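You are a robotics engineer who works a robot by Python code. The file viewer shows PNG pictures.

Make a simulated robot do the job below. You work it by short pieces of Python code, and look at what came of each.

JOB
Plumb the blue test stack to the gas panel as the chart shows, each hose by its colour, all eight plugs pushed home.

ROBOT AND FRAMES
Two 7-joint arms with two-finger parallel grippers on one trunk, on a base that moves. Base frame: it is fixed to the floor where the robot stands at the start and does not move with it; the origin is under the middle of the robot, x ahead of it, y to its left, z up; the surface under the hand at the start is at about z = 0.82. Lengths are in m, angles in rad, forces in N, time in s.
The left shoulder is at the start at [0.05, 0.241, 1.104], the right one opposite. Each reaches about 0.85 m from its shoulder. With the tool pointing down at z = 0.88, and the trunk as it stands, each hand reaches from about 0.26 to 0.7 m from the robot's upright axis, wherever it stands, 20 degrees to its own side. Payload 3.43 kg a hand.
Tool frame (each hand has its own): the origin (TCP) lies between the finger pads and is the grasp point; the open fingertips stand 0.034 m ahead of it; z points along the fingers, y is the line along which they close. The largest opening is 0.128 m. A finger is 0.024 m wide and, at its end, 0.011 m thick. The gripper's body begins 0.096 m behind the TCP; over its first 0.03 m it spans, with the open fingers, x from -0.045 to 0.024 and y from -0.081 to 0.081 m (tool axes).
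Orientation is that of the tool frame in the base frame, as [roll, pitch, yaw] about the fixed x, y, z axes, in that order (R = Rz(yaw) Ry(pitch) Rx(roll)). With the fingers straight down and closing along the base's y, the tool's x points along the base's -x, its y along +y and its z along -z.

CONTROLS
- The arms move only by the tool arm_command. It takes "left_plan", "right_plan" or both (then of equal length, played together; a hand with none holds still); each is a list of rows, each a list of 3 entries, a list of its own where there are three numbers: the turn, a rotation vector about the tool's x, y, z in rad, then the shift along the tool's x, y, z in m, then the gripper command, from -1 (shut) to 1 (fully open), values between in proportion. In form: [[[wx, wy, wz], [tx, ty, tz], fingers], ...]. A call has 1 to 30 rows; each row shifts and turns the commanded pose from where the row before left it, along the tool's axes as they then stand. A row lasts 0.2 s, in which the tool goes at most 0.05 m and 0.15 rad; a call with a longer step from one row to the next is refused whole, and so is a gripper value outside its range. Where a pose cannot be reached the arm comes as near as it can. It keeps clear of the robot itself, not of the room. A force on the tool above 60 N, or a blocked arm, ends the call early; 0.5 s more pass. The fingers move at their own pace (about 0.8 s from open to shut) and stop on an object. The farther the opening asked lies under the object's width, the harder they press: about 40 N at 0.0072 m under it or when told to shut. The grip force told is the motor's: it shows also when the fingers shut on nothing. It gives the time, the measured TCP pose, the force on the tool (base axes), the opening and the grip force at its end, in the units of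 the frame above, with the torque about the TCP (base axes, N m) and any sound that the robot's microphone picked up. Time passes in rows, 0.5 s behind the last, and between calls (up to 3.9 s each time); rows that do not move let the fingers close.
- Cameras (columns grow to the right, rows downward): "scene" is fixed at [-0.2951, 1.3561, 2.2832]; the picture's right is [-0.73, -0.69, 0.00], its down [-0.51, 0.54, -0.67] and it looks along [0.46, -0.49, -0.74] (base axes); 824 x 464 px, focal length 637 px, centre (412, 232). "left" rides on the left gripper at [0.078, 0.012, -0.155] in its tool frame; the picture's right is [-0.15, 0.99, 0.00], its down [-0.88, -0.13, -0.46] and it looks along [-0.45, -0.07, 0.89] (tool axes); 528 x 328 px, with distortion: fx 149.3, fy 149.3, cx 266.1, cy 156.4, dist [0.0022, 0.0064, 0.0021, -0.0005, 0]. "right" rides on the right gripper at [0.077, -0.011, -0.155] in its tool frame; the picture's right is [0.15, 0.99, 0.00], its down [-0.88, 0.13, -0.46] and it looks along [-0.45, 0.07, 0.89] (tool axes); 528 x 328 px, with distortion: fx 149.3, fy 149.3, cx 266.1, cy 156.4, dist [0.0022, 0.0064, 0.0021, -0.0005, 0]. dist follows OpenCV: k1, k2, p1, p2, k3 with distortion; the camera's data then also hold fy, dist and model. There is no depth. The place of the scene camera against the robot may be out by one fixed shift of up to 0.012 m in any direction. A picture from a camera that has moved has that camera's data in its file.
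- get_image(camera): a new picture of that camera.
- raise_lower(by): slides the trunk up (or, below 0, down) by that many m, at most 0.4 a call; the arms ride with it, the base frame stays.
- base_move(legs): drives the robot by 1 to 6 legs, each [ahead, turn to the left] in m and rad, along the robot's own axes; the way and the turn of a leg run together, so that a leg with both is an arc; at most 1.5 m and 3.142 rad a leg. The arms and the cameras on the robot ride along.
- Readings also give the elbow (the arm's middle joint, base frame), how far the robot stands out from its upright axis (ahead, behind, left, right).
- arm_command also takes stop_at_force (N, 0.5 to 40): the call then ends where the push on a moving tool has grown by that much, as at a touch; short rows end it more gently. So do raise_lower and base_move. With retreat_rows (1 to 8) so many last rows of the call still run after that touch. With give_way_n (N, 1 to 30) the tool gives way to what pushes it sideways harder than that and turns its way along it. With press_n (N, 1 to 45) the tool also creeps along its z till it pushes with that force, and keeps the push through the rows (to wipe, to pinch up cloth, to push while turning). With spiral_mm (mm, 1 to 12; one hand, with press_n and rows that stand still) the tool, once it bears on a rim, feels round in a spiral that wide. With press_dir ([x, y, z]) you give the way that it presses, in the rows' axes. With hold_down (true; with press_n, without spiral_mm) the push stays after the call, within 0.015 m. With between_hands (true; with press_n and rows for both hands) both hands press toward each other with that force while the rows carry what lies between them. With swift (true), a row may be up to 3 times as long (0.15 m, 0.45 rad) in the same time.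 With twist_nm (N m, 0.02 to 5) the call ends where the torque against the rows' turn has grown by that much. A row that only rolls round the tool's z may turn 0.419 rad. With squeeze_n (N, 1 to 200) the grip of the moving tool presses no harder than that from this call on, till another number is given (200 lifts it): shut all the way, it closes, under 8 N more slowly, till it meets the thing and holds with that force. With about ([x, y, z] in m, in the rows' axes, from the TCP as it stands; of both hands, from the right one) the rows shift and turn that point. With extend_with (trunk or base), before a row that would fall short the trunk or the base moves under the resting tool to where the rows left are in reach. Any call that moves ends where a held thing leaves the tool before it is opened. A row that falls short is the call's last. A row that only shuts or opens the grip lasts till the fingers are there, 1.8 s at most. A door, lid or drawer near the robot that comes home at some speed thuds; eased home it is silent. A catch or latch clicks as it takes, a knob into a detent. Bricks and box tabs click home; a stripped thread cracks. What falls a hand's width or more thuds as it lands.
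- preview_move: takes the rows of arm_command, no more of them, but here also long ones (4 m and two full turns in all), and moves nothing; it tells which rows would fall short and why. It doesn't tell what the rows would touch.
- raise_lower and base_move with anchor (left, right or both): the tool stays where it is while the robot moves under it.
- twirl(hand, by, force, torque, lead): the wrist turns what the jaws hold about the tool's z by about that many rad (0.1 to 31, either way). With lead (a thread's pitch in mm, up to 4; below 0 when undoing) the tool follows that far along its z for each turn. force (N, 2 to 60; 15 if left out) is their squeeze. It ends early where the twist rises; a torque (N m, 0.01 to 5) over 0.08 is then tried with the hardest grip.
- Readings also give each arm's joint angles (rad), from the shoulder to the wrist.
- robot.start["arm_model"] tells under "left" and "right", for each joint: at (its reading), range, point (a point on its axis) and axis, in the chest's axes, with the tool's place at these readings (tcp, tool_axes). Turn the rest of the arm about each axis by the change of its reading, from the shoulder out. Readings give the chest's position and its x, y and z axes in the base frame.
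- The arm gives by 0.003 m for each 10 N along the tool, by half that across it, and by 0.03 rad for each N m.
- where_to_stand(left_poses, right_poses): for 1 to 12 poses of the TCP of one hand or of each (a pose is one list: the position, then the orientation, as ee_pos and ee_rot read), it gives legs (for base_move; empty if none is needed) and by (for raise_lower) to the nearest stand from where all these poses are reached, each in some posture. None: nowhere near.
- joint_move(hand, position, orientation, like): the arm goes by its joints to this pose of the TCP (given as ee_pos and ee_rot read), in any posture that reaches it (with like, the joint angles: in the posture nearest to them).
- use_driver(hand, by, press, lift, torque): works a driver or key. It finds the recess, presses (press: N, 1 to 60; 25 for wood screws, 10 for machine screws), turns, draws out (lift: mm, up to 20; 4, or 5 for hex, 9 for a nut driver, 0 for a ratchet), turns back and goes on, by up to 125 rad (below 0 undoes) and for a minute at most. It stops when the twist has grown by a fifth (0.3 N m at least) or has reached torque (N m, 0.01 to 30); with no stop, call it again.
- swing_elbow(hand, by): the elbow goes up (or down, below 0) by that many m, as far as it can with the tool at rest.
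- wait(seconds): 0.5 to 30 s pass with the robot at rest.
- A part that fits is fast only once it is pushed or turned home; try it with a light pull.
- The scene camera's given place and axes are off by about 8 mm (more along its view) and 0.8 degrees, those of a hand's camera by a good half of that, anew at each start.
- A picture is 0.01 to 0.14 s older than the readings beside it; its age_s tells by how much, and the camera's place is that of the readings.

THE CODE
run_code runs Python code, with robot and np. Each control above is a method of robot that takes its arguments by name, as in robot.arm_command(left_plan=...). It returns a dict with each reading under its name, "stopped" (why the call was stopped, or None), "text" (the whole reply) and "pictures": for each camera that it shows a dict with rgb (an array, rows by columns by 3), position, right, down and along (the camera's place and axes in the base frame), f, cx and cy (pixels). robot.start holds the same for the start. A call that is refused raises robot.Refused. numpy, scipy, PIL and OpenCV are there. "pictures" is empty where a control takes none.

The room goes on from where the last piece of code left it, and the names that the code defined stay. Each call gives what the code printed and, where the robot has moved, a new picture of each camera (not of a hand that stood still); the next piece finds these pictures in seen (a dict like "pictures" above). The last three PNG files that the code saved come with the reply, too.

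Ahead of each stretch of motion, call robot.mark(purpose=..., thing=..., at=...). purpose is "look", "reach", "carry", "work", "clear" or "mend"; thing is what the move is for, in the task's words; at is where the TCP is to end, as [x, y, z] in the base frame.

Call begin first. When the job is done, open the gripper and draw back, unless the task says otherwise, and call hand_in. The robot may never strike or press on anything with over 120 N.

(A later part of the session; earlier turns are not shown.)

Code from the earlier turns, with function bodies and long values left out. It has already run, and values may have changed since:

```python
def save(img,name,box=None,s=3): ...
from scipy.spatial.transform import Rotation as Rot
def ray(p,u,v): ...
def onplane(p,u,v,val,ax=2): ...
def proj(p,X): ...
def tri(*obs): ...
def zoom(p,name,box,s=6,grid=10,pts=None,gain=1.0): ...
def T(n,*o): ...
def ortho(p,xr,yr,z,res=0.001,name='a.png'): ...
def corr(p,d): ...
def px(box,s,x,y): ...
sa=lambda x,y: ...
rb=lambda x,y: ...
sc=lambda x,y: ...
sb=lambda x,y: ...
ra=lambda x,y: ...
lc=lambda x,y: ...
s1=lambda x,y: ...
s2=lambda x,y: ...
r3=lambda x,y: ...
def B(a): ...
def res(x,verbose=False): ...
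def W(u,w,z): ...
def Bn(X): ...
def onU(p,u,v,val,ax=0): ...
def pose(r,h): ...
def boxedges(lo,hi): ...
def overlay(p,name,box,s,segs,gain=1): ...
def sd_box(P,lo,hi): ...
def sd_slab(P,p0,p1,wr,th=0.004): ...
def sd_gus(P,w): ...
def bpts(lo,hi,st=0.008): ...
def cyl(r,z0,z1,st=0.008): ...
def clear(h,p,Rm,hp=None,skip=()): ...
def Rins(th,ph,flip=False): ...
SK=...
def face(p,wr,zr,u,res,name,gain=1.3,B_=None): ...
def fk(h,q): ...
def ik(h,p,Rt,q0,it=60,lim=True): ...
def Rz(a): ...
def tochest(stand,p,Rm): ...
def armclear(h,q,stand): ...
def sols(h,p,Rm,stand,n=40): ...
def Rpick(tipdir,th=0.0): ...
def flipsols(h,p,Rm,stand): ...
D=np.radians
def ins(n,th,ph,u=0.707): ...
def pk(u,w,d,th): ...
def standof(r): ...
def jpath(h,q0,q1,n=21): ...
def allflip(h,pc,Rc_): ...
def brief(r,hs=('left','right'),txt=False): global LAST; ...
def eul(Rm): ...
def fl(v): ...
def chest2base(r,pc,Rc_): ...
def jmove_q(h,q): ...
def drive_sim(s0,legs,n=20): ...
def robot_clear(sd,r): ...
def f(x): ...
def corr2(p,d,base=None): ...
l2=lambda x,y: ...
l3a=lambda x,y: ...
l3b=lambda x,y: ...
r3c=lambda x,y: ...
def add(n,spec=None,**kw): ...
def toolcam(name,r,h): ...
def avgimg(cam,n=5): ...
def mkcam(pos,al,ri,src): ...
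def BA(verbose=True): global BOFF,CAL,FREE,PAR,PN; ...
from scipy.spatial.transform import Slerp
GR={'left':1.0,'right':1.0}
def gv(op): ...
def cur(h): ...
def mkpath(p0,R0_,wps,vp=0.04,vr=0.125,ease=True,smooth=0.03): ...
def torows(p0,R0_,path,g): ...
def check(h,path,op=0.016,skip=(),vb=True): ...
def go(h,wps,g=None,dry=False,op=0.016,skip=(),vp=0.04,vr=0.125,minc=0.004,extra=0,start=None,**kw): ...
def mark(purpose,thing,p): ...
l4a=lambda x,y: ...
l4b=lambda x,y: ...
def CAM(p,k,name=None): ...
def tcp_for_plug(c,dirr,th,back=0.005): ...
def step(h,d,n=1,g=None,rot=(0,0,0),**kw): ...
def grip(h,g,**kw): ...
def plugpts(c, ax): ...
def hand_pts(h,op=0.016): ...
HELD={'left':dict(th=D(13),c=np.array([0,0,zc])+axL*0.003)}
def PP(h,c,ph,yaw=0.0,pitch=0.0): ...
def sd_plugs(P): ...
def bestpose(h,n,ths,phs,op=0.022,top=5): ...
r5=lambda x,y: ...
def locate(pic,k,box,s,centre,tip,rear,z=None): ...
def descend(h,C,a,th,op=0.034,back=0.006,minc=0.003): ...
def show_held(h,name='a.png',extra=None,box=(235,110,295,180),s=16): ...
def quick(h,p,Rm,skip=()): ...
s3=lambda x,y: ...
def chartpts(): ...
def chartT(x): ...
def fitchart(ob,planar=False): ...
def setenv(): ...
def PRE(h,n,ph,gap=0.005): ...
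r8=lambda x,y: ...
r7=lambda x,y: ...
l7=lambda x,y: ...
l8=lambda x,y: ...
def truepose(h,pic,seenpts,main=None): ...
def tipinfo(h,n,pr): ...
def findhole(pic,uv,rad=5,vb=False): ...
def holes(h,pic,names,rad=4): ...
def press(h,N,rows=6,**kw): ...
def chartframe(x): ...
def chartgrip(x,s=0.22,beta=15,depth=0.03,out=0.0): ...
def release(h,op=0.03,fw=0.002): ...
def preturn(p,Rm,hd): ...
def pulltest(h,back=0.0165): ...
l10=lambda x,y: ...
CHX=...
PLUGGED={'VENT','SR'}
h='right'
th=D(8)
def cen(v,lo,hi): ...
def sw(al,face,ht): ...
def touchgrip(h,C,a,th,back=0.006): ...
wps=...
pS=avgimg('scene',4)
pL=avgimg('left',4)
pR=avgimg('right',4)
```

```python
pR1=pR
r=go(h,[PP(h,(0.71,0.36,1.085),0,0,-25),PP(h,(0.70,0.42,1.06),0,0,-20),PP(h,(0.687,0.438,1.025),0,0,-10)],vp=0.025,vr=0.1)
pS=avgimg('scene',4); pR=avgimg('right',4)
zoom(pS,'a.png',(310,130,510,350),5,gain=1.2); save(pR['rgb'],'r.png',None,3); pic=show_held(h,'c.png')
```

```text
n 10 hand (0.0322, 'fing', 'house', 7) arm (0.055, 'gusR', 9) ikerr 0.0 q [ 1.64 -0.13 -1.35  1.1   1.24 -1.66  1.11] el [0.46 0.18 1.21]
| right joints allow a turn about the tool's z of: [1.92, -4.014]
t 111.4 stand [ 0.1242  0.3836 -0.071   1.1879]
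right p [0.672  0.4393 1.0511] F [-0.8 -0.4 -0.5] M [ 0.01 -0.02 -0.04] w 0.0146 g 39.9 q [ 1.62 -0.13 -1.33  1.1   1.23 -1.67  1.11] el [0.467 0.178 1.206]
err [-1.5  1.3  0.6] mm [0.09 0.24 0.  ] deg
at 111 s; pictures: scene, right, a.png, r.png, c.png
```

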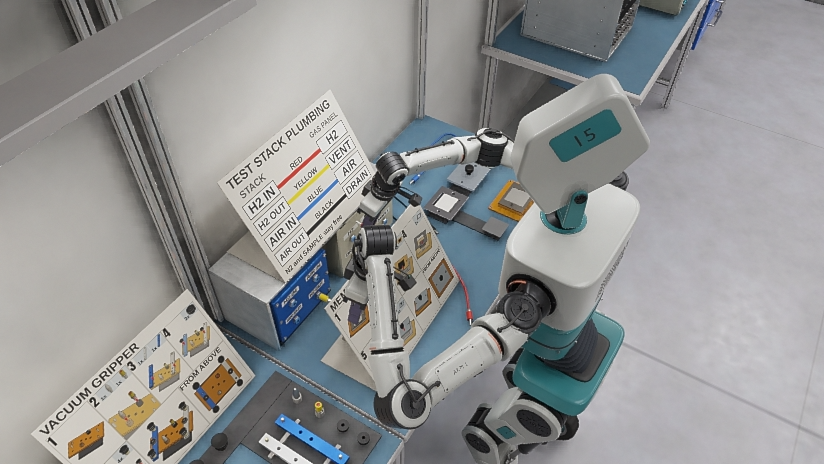

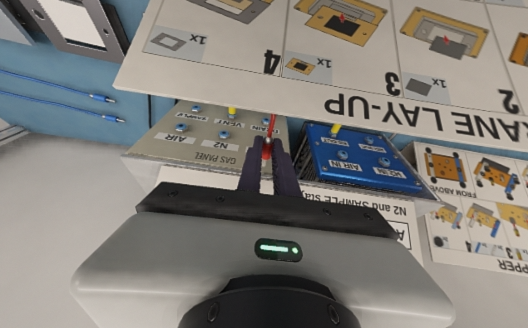

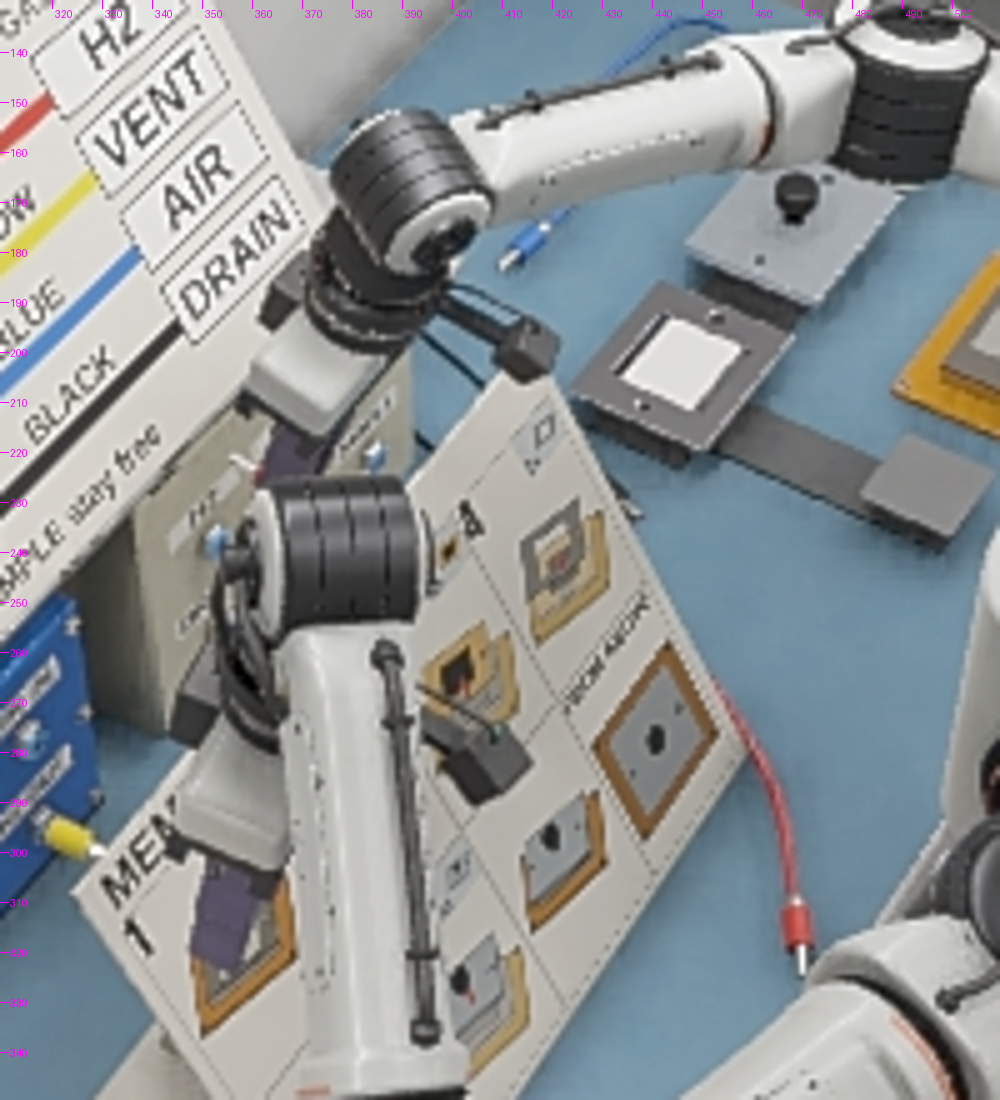

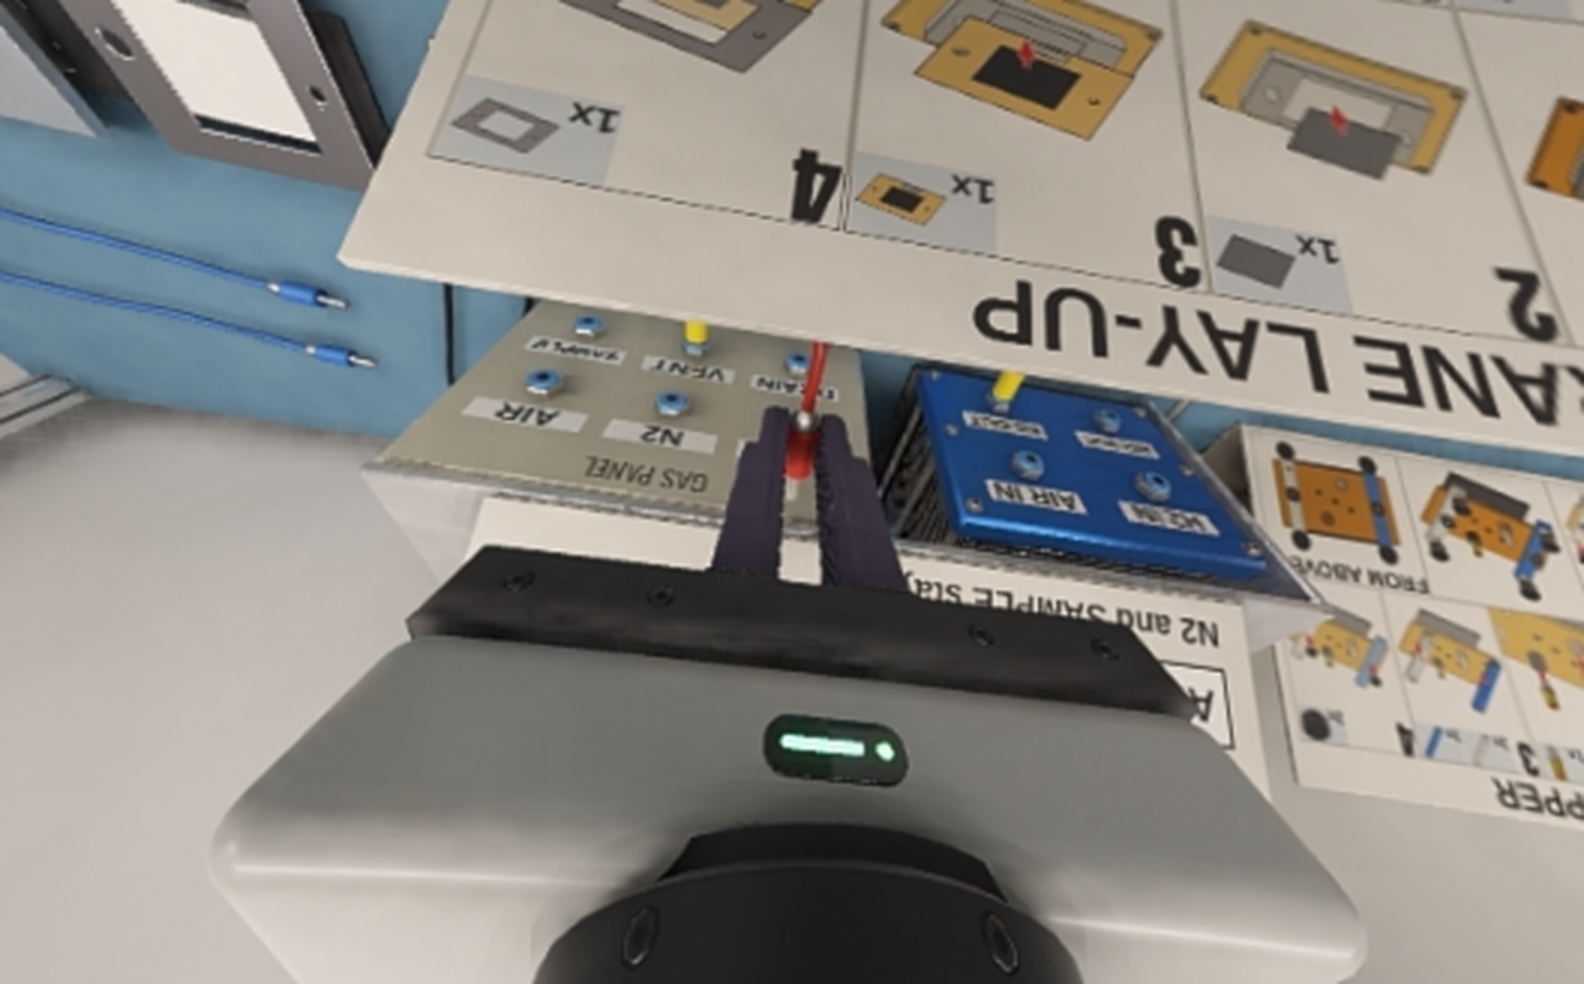

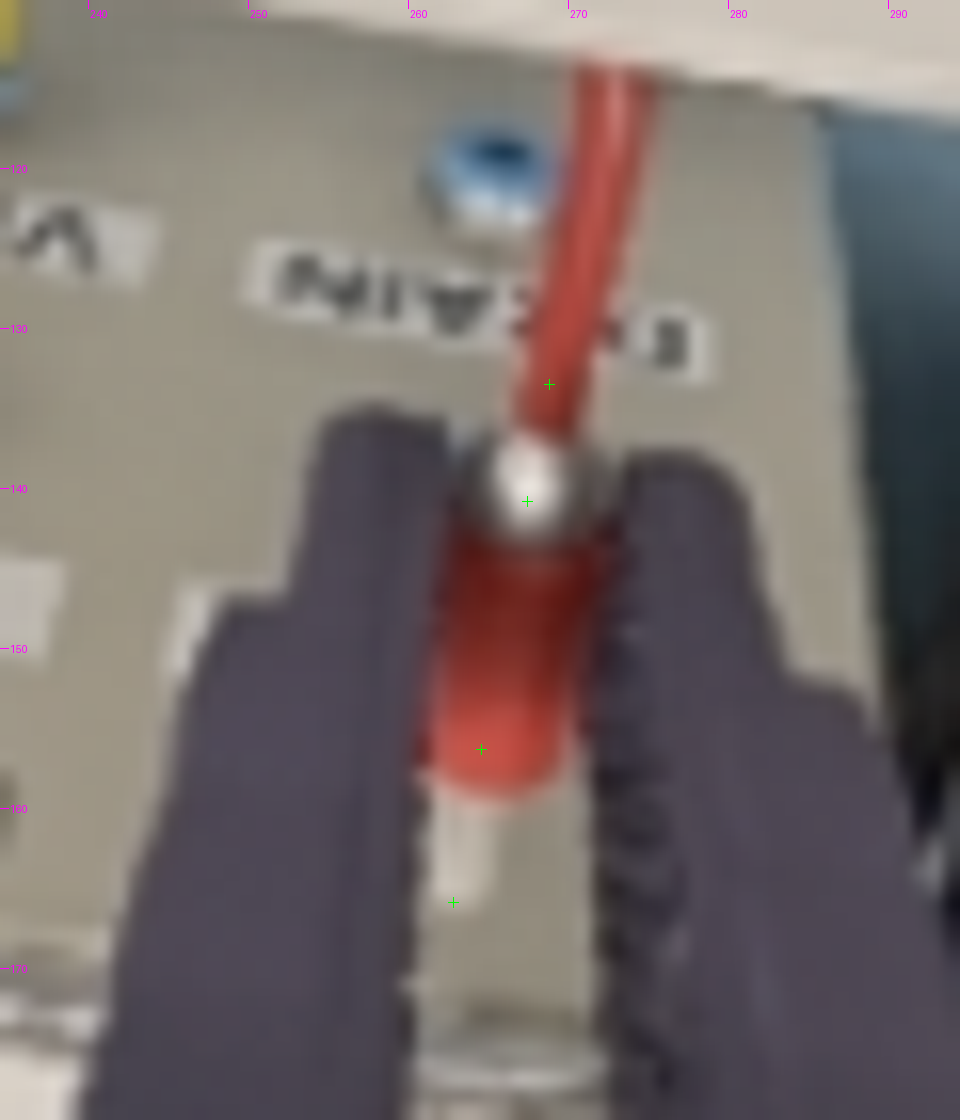

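```python
HELD[h]['th']=D(10.5); HELD[h]['c']=HELD[h]['c']+np.array([0,0,-0.0007])
r=go(h,[PRE(h,'H2',0,0.009)],vp=0.02,vr=0.06)
pR=show_held(h,'a.png',extra=[SK['H2']],box=(235,125,295,195)); save(pR['rgb'],'r.png',None,3)
hs=holes(h,pR,['H2','N2','AIR','SAMPLE','DRAIN','AIRIN','H2IN']); print(hs)
cR=CAM(pR,'R'); print({n:np.round(np.array(hs[n])-proj(cR,W(*SK[n]))[0],1) for n in hs})
```

```text
n 5 hand (0.0233, 'cam', 'chart', 4) arm (0.032, 'gusR', 3) ikerr 0.0002 q [ 1.5  -0.19 -1.38  0.91  1.24 -1.59  1.  ] el [0.46 0.2  1.17]
| right joints allow a turn about the tool's z of: [2.094, -4.014]
t 112.9 stand [ 0.1249  0.3845 -0.071   1.1866]
right p [0.6806 0.4364 0.9701] F [-0.3 -0.4  0.3] M [-0.02  0.    0.06] w 0.0146 g 40.2 q [ 1.51 -0.18 -1.39  0.93  1.25 -1.58  1.01] el [0.464 0.191 1.172]
err [ 0.7 -1.6 -1.5] mm [ 0.03 -0.44  0.1 ] deg
code49:10: RuntimeWarning: invalid value encountered in scalar divide
  yy,xx=np.mgrid[-r2:r2+1,-r2:r2+1]; return (u0+(wgt*xx).sum()/wgt.sum(),v0+(wgt*yy).sum()/wgt.sum())
{'H2': (np.float64(261.14877496802126), np.float64(169.95414739742202)), 'N2': (np.float64(210.6225626740947), np.float64(162.35724233983288)), 'AIR': (np.float64(154.28087033355422), np.float64(153.71471172962228)), 'SAMPLE': (np.float64(nan), np.float64(nan)), 'DRAIN': (np.float64(258.7280701754386), np.float64(140.5701754385965)), 'AIRIN': (np.float64(363.28726091663657), np.float64(185.97437748105378)), 'H2IN': (np.float64(416.6239855725879), np.float64(194.55184851217314))}
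{'H2': array([-1. ,  0.3]), 'N2': array([1.2, 0. ]), 'AIR': array([ 0.8, -1. ]), 'SAMPLE': array([nan, nan]), 'DRAIN': array([-5.5, -2.3]), 'AIRIN': array([ 1.2, -0.5]), 'H2IN': array([0.6, 0.3])}
at 113 s; pictures: scene, right, a.png, r.png
```

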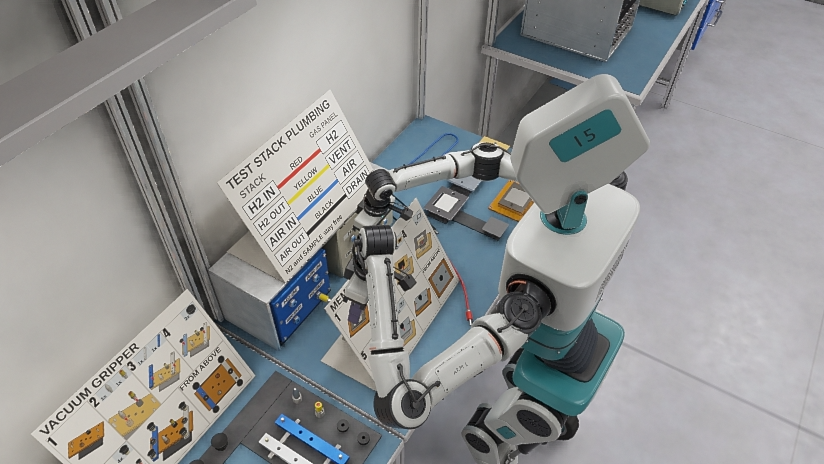

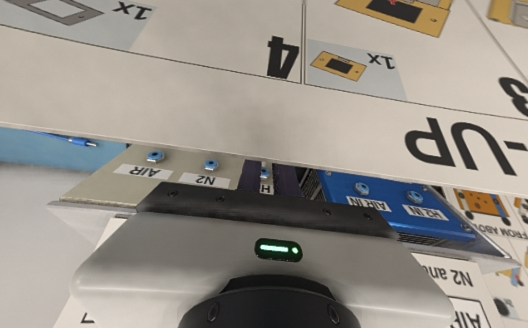

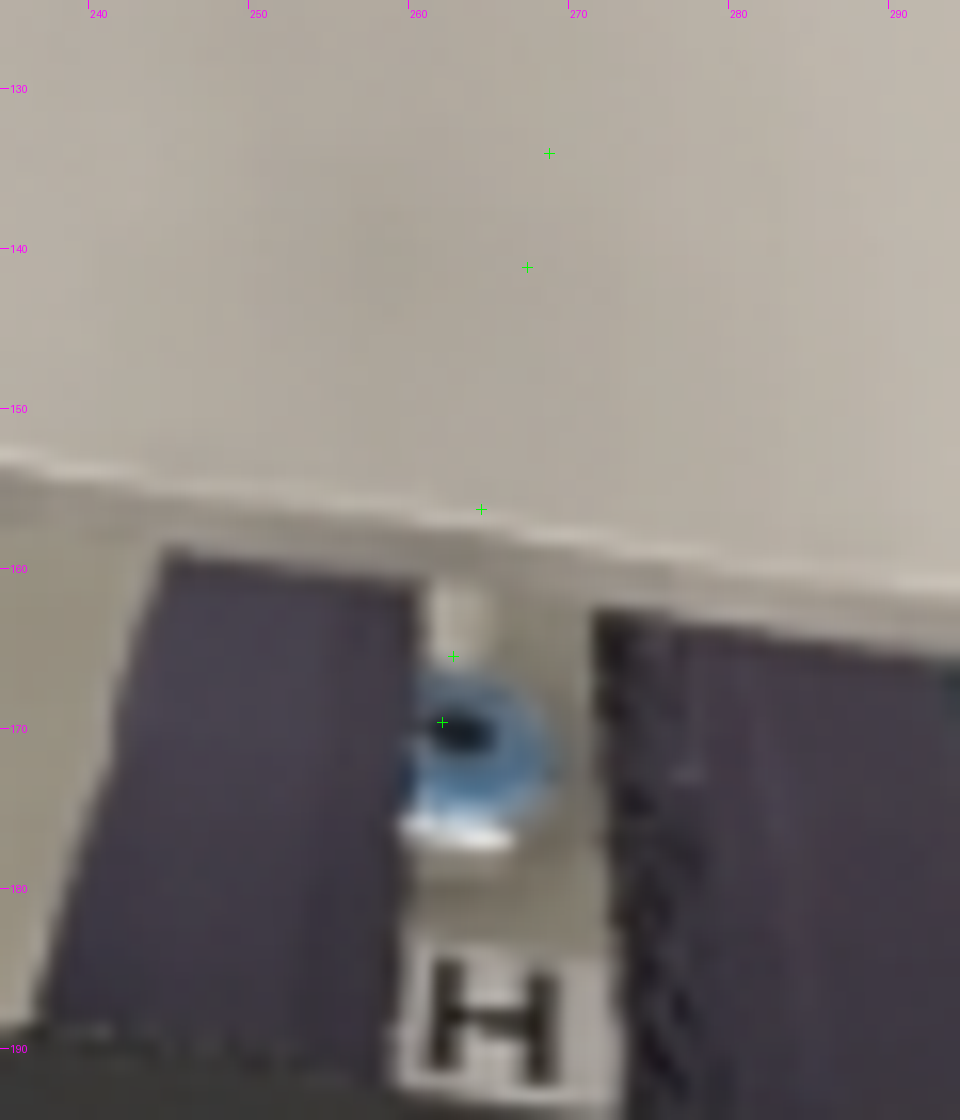

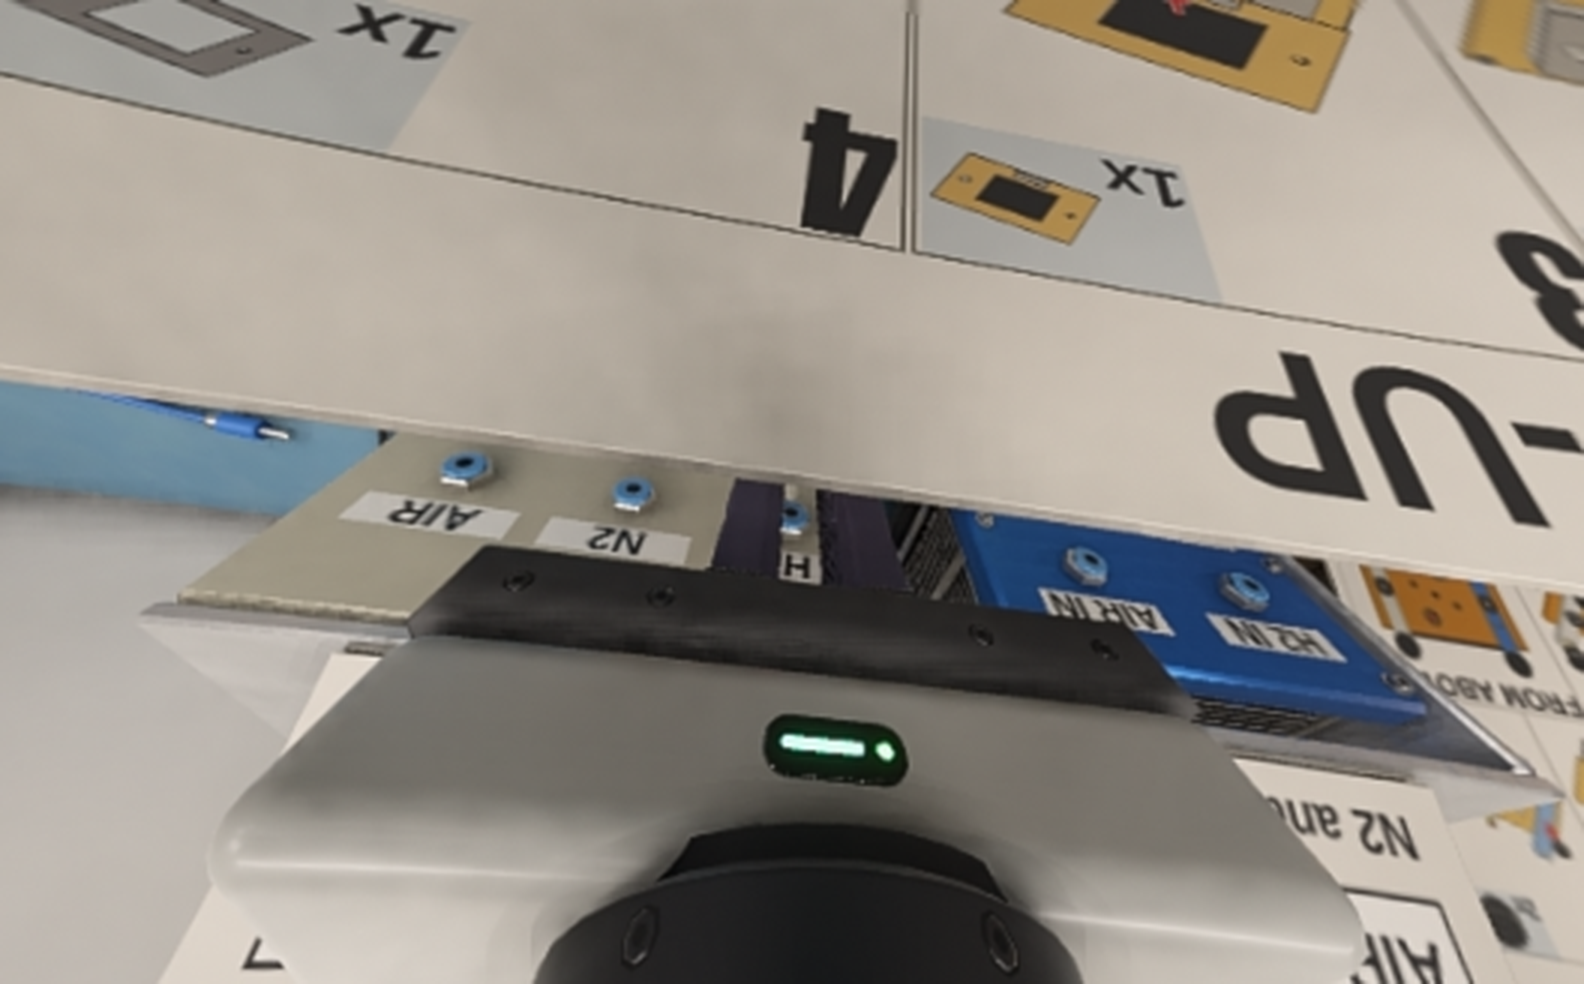

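```python
hs2={n:hs[n] for n in ('N2','AIR','AIRIN','H2IN')}; hs2['H2']=px((235,125,295,195),16,461,733)
tp=truepose(h,pR,hs2,'H2'); d=tipinfo(h,'H2',tp); d2=tipinfo(h,'H2',cur(h))
```

```text
cam corr [-1.9 -0.6  0.1  0.1  1.  -0.7] res [-0.2  0.7  0.5  2.6 -0.4  2.   0.5  0.4 -0.3 -1.8]
socket-tip mm [8.8 2.  0.4] axis [1.    0.007 0.009]
socket-tip mm [8.1 1.5 1.2] axis [1.    0.002 0.008]
at 113 s; pictures: none, as the robot has not moved
```

```python
def feed(h,d,depth=0.012,F=10):
    p,Rm=cur(h); d=np.array(d,float)
    v=[np.array([max(d[0]-0.004,0),d[1],d[2]]),np.array([0.001,0,0])]; rest=d[0]+depth-v[0][0]-0.001
    v+=[np.array([rest/4,0,0])]*4
    r=robot.arm_command(**{h+'_plan':[[[0,0,0],fl(Rm.T@x),GR[h]] for x in v]},stop_at_force=F); brief(r,(h,))
    m=cur(h)[0]-p; print('went',np.round(m*1000,1),'depth',round((m[0]-d[0])*1000,1)); return r
mark('work','red hose plug into panel H2',PRE(h,'H2',0,-0.018)[0])
pin0=cur(h)[0]+[0.0086,0,0]
r=feed(h,(0.0086,0.0018,0.0006))
pR=show_held(h,'a.png',box=(235,125,295,195))
```

```text
STOPPED: stopped in row 5 (right hand): the force on the tool changed by as much as was asked; the commanded pose now lies on the row's line, as far along as the tool got
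| right joints allow a turn about the tool's z of: [2.094, -3.84]
| stopped in row 5 (right hand): the force on the tool changed by as much as was asked; the commanded pose now lies on the row's line, as far along as the tool got
t 114.4 stand [ 0.1245  0.3846 -0.071   1.1865]
right p [0.6882 0.4403 0.9698] F [-3.4 -0.8  0.1] M [-0.02  0.09 -0.03] w 0.0146 g 40.0 q [ 1.51 -0.21 -1.38  0.86  1.25 -1.58  0.96] el [0.462 0.202 1.169]
went [ 7.6  3.9 -0.3] depth -1.0
at 114 s; pictures: scene, right, a.png
```

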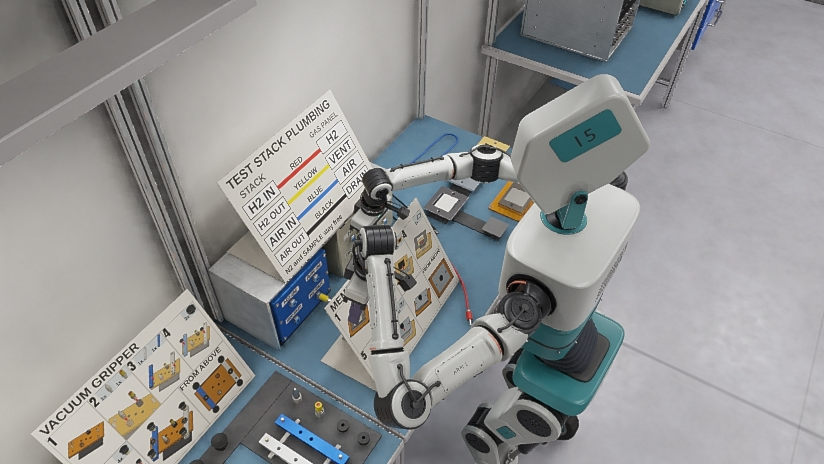

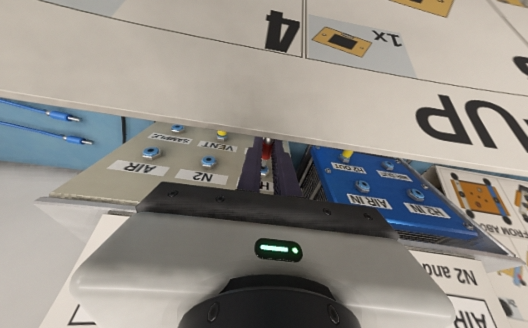

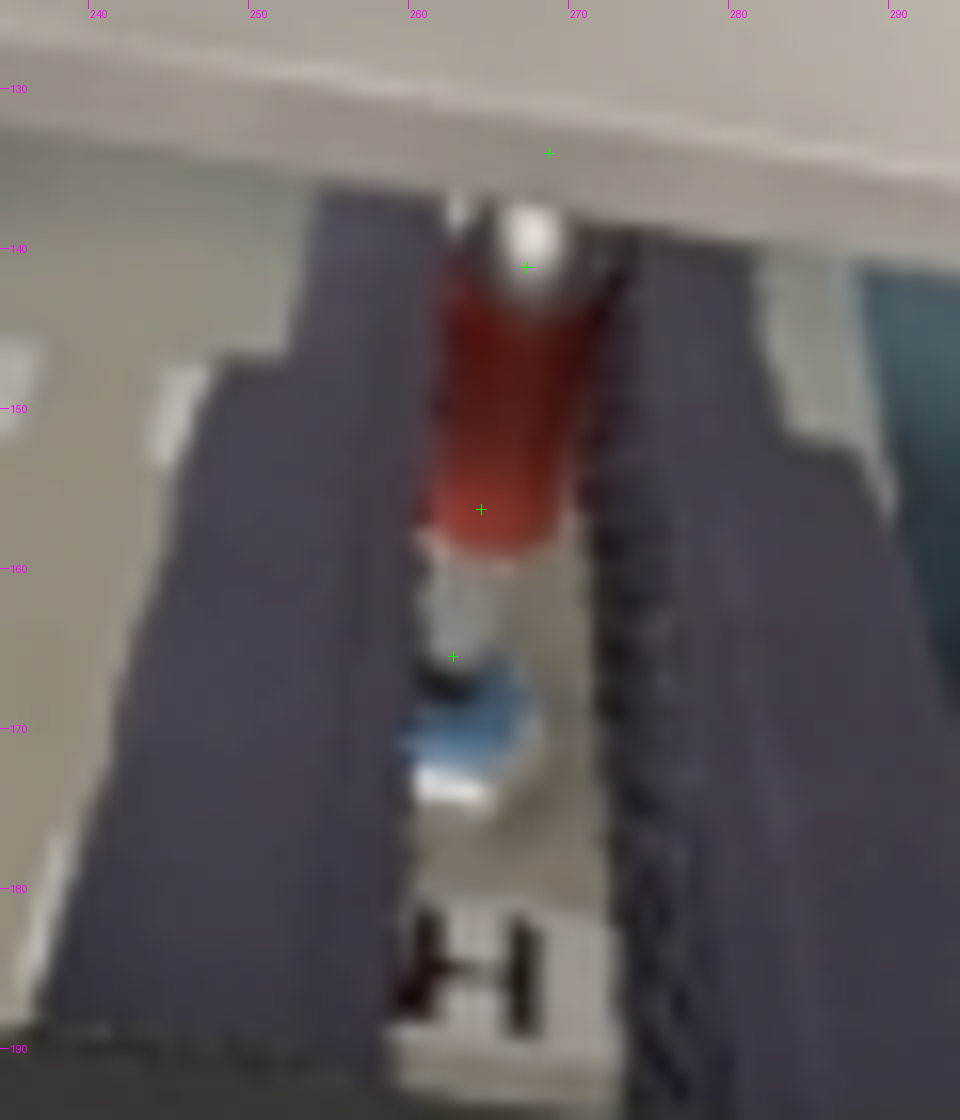

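```python
def refeed(h,dw,dz,depth=0.012,F=10):
    p,Rm=cur(h)
    v=[np.array([-0.003,0,0]),np.array([0,dw,dz]),np.zeros(3)]+[np.array([(depth+0.003)/4,0,0])]*4
    r=robot.arm_command(**{h+'_plan':[[[0,0,0],fl(Rm.T@x),GR[h]] for x in v]},stop_at_force=F); brief(r,(h,))
    m=cur(h)[0]-p; print('went',np.round(m*1000,1)); return r
pin0=cur(h)[0]
r=refeed(h,-0.0005,0.0033,F=12)
pR=show_held(h,'a.png',box=(235,125,295,195))
```

```text
| right joints allow a turn about the tool's z of: [2.094, -3.84]
t 116.2 stand [ 0.1244  0.3845 -0.071   1.1866]
right p [0.6969 0.4387 0.9761] F [-3.6 -0.2  1.2] M [ 0.05  0.04 -0.04] w 0.0146 g 39.7 q [ 1.53 -0.25 -1.37  0.75  1.24 -1.58  0.91] el [0.462 0.215 1.181]
went [ 8.6 -1.6  6.3]
at 116 s; pictures: scene, right, a.png
```

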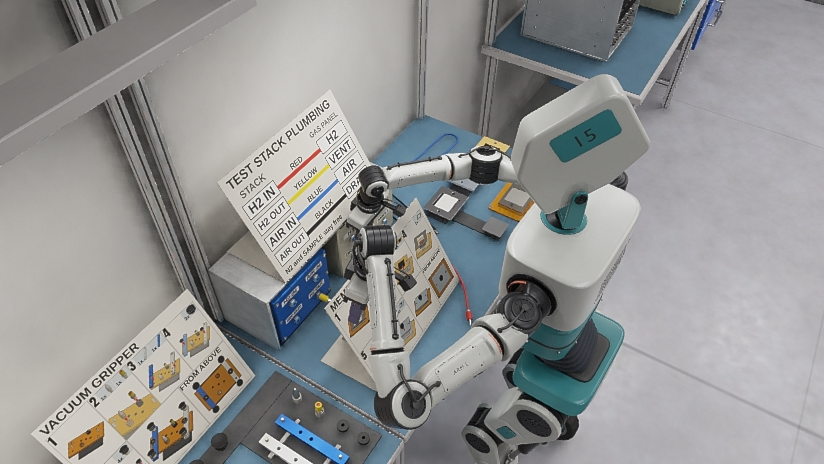

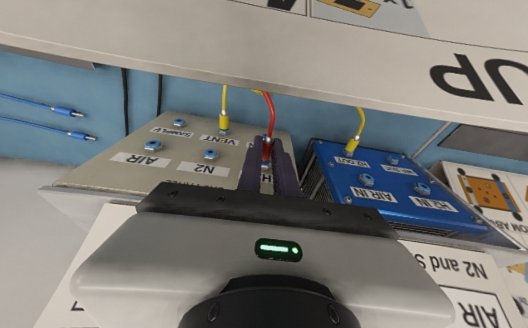

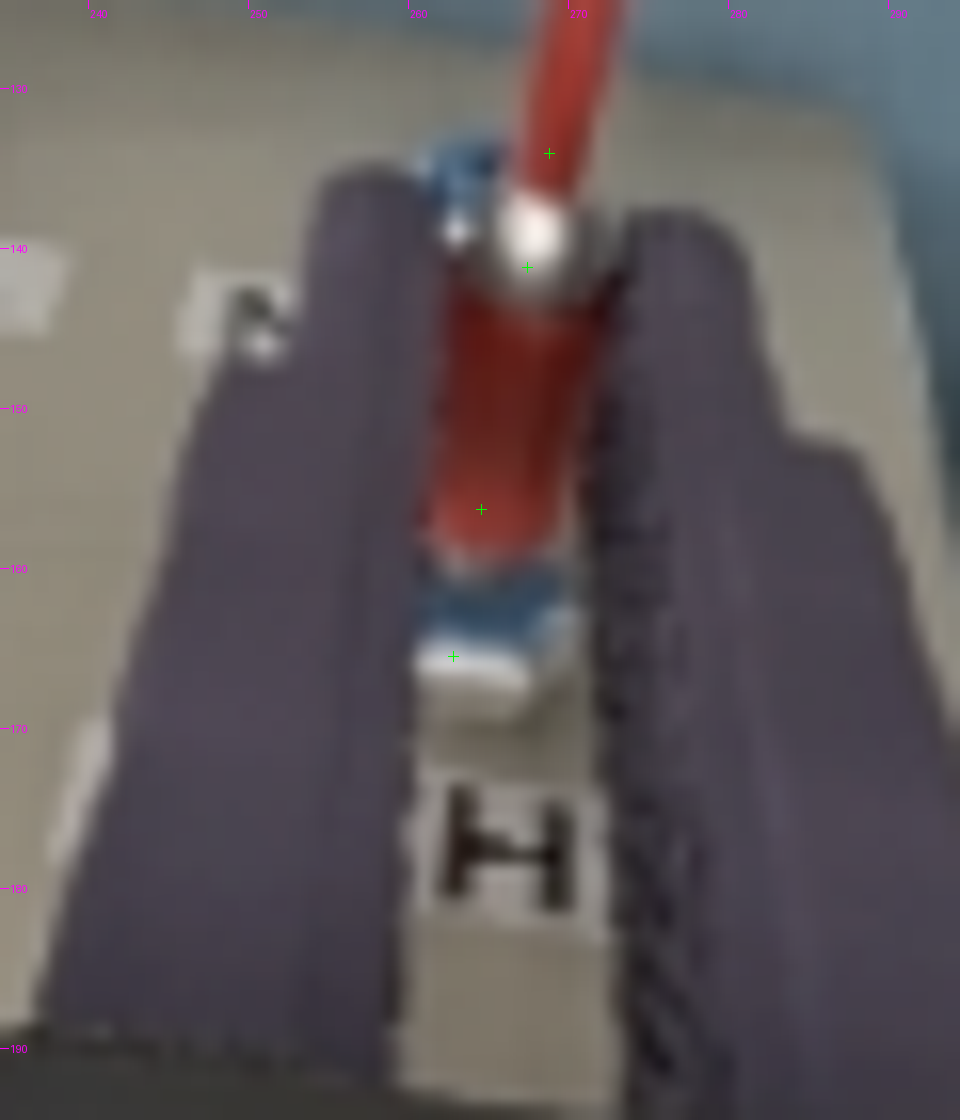

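```python
r=press(h,28); print('total',np.round((cur(h)[0]-pin0)*1000,1))
pR=show_held(h,'a.png',box=(235,125,295,195))
```

```text
| right joints allow a turn about the tool's z of: [0.349, -3.84]
| heard: snap
t 117.6 stand [ 0.1222  0.3841 -0.071   1.1856]
right p [0.7052 0.4389 0.9767] F [-27.3  -5.4   3.4] M [-0.07  0.48 -0.23] w 0.0146 g 40.5 q [ 1.54 -0.32 -1.36  0.58  1.25 -1.57  0.82] el [0.45  0.237 1.184]
went [8.3 0.3 0.6]
total [17.  -1.4  6.9]
at 118 s; pictures: scene, right, a.png
```

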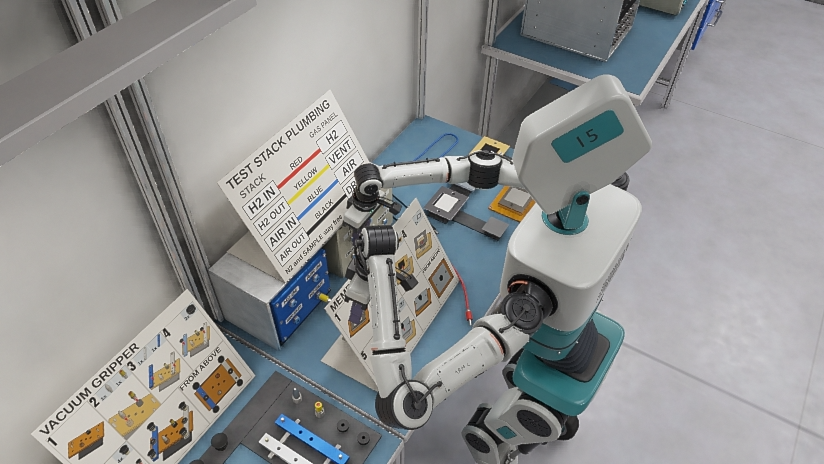

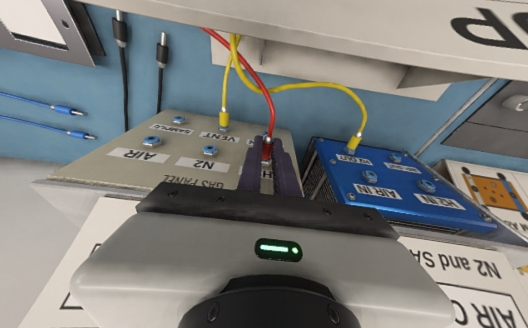

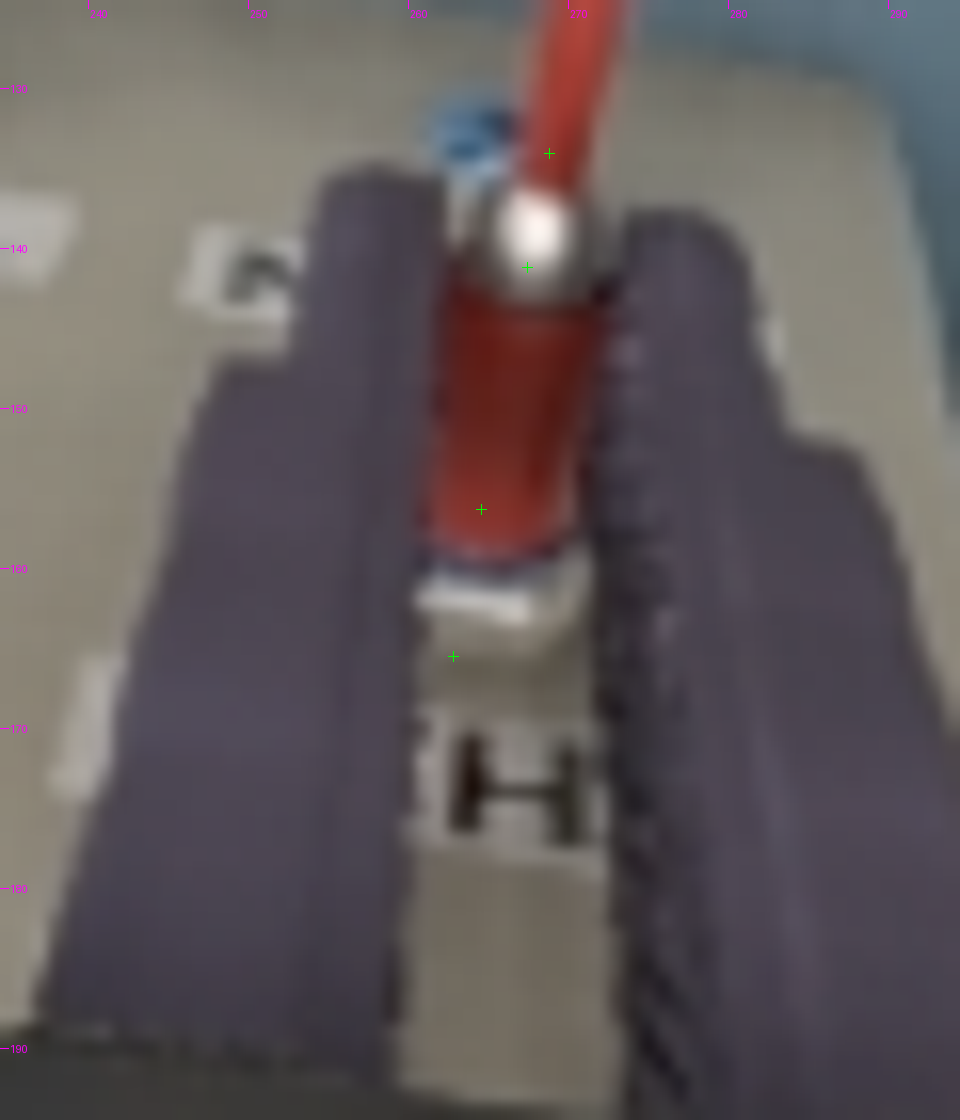

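```python
r=pulltest(h)
pR=show_held(h,'a.png',box=(235,125,295,195)); save(pR['rgb'],'r.png',None,3)
```

```text
| right joints allow a turn about the tool's z of: [2.094, -3.84]
t 118.8 stand [ 0.1259  0.3851 -0.071   1.1843]
right p [0.7055 0.4378 0.9754] F [7.5 2.9 0.6] M [ 0.07 -0.16  0.07] w 0.0146 g 40.1 q [ 1.52 -0.25 -1.36  0.76  1.22 -1.56  0.91] el [0.457 0.216 1.174]
went [ 0.3 -1.2 -1.3]
at 119 s; pictures: scene, left, a.png, r.png
```

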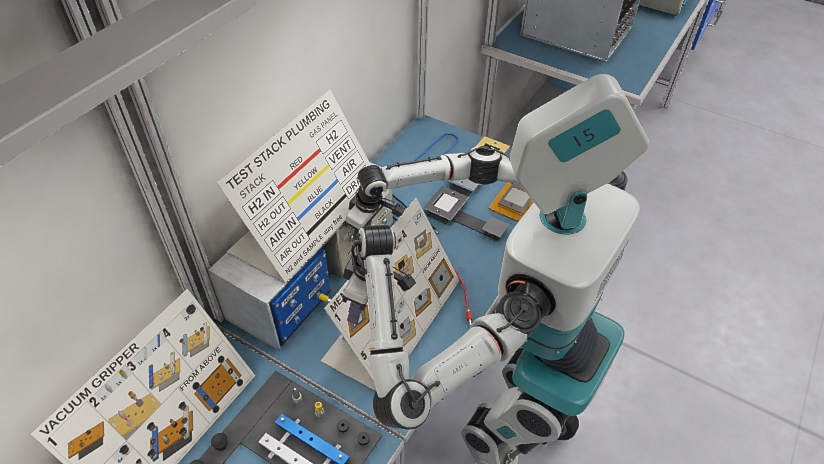

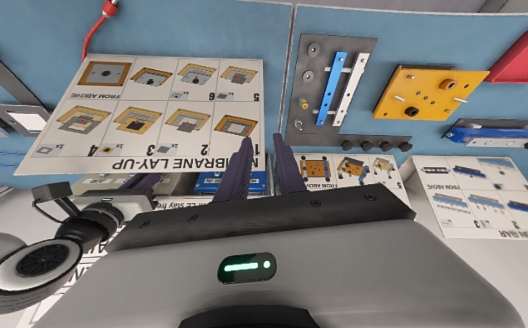

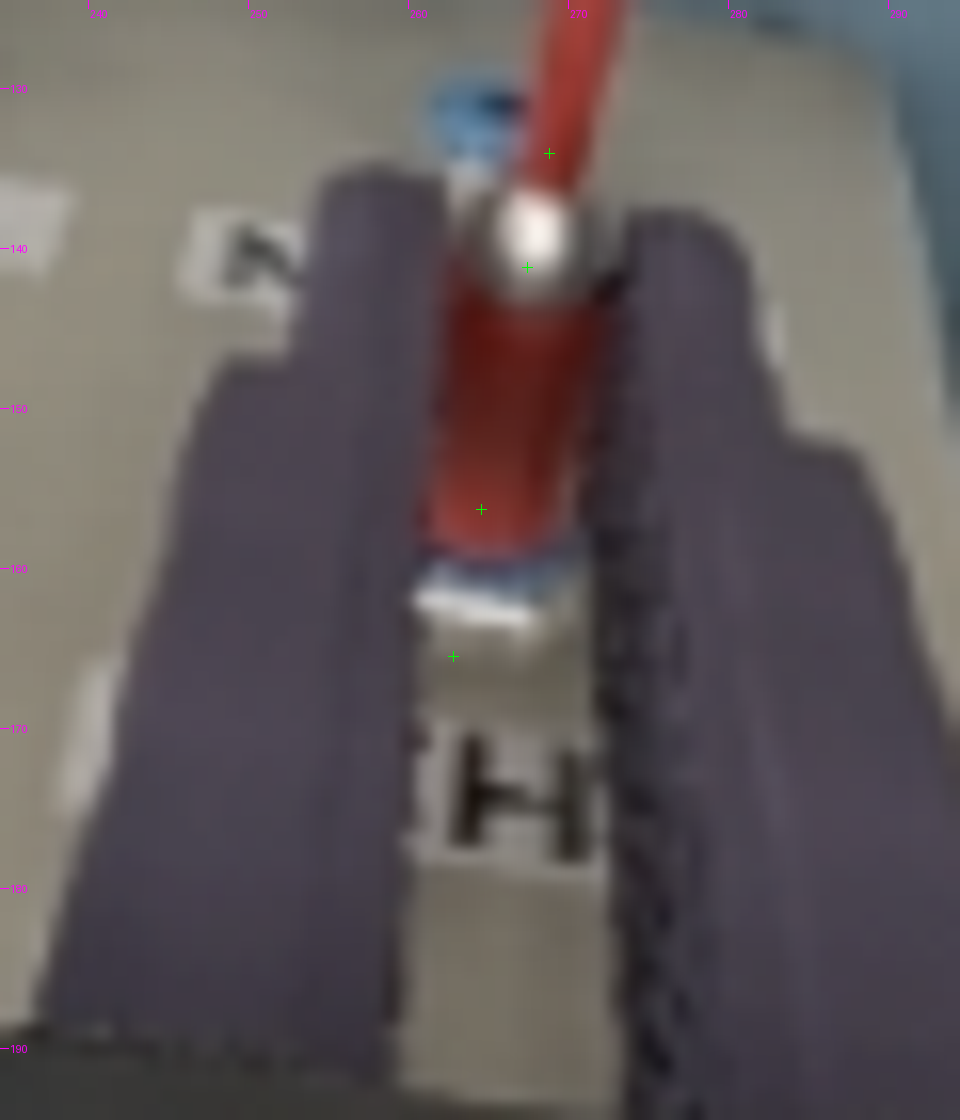

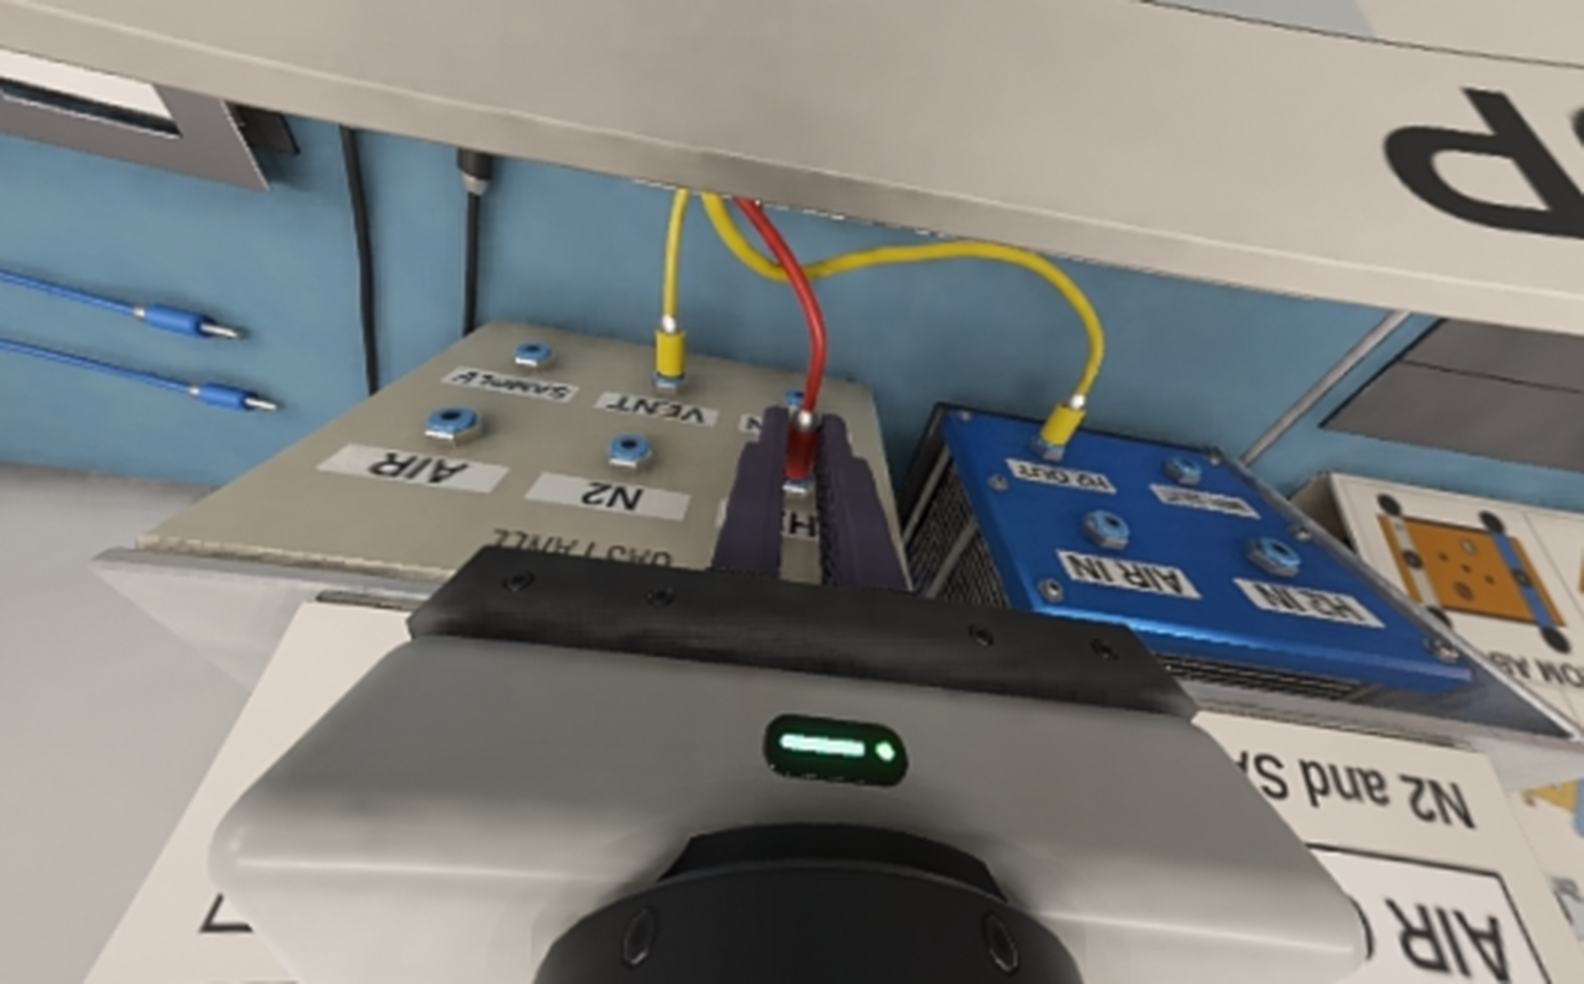

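```python
PLUGGED.add('H2')
pc,Rc=chartgrip(CHX,0.21,15); pwait=pc-Rc[:,2]*0.19
p0,R0=cur(h)
mark('clear','red hose plug',pwait)
release(h,0.028,fw=0.003)
p0,R0=cur(h)
m1=Slerp([0,1],Rot.from_matrix([R0,Rc]))
wps=[(p0-R0[:,2]*0.05+[-0.008,0,0],R0),((0.675,0.41,1.09),R0),((0.64,0.25,1.12),m1(0.3).as_matrix()),((0.575,0.16,1.08),m1(0.75).as_matrix()),(pwait,Rc)]
r=go(h,wps,op=0.028,skip=[('fing','plugs'),('fing','socks')],vp=0.045,vr=0.14)
pR=avgimg('right',4); save(pR['rgb'],'r.png',None,3); pS=avgimg('scene',4); zoom(pS,'a.png',(310,130,510,350),5,gain=1.2)
```

```text
| right joints allow a turn about the tool's z of: [2.094, -3.84]
t 120.0 stand [ 0.1239  0.3839 -0.071   1.1859]
right p [0.7045 0.4391 0.9748] F [0.1 0.5 0.2] M [ 0.01 -0.01 -0.03] w 0.0286 g 0.2 q [ 1.52 -0.26 -1.36  0.73  1.23 -1.57  0.89] el [0.457 0.216 1.174]
n 16 hand (0.0198, 'fing', 'house', 0) arm (0.04, 'gusR', 0) ikerr 0.0002 q [ 0.84  0.8  -0.54  1.24  2.32 -1.72 -0.84] el [ 0.32 -0.09  1.05]
| right joints allow a turn about the tool's z of: [4.189, -2.269]
t 124.4 stand [ 0.1239  0.3839 -0.071   1.1854]
right p [0.5815 0.1364 1.0509] F [0.9 0.5 0.6] M [0.   0.   0.01] w 0.0286 g 0.0 q [ 0.84  0.8  -0.53  1.24  2.32 -1.72 -0.84] el [ 0.318 -0.088  1.047]
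err [-1.6  0.2  0.2] mm [0.12 0.17 0.26] deg
at 124 s; pictures: scene, right, r.png, a.png
```

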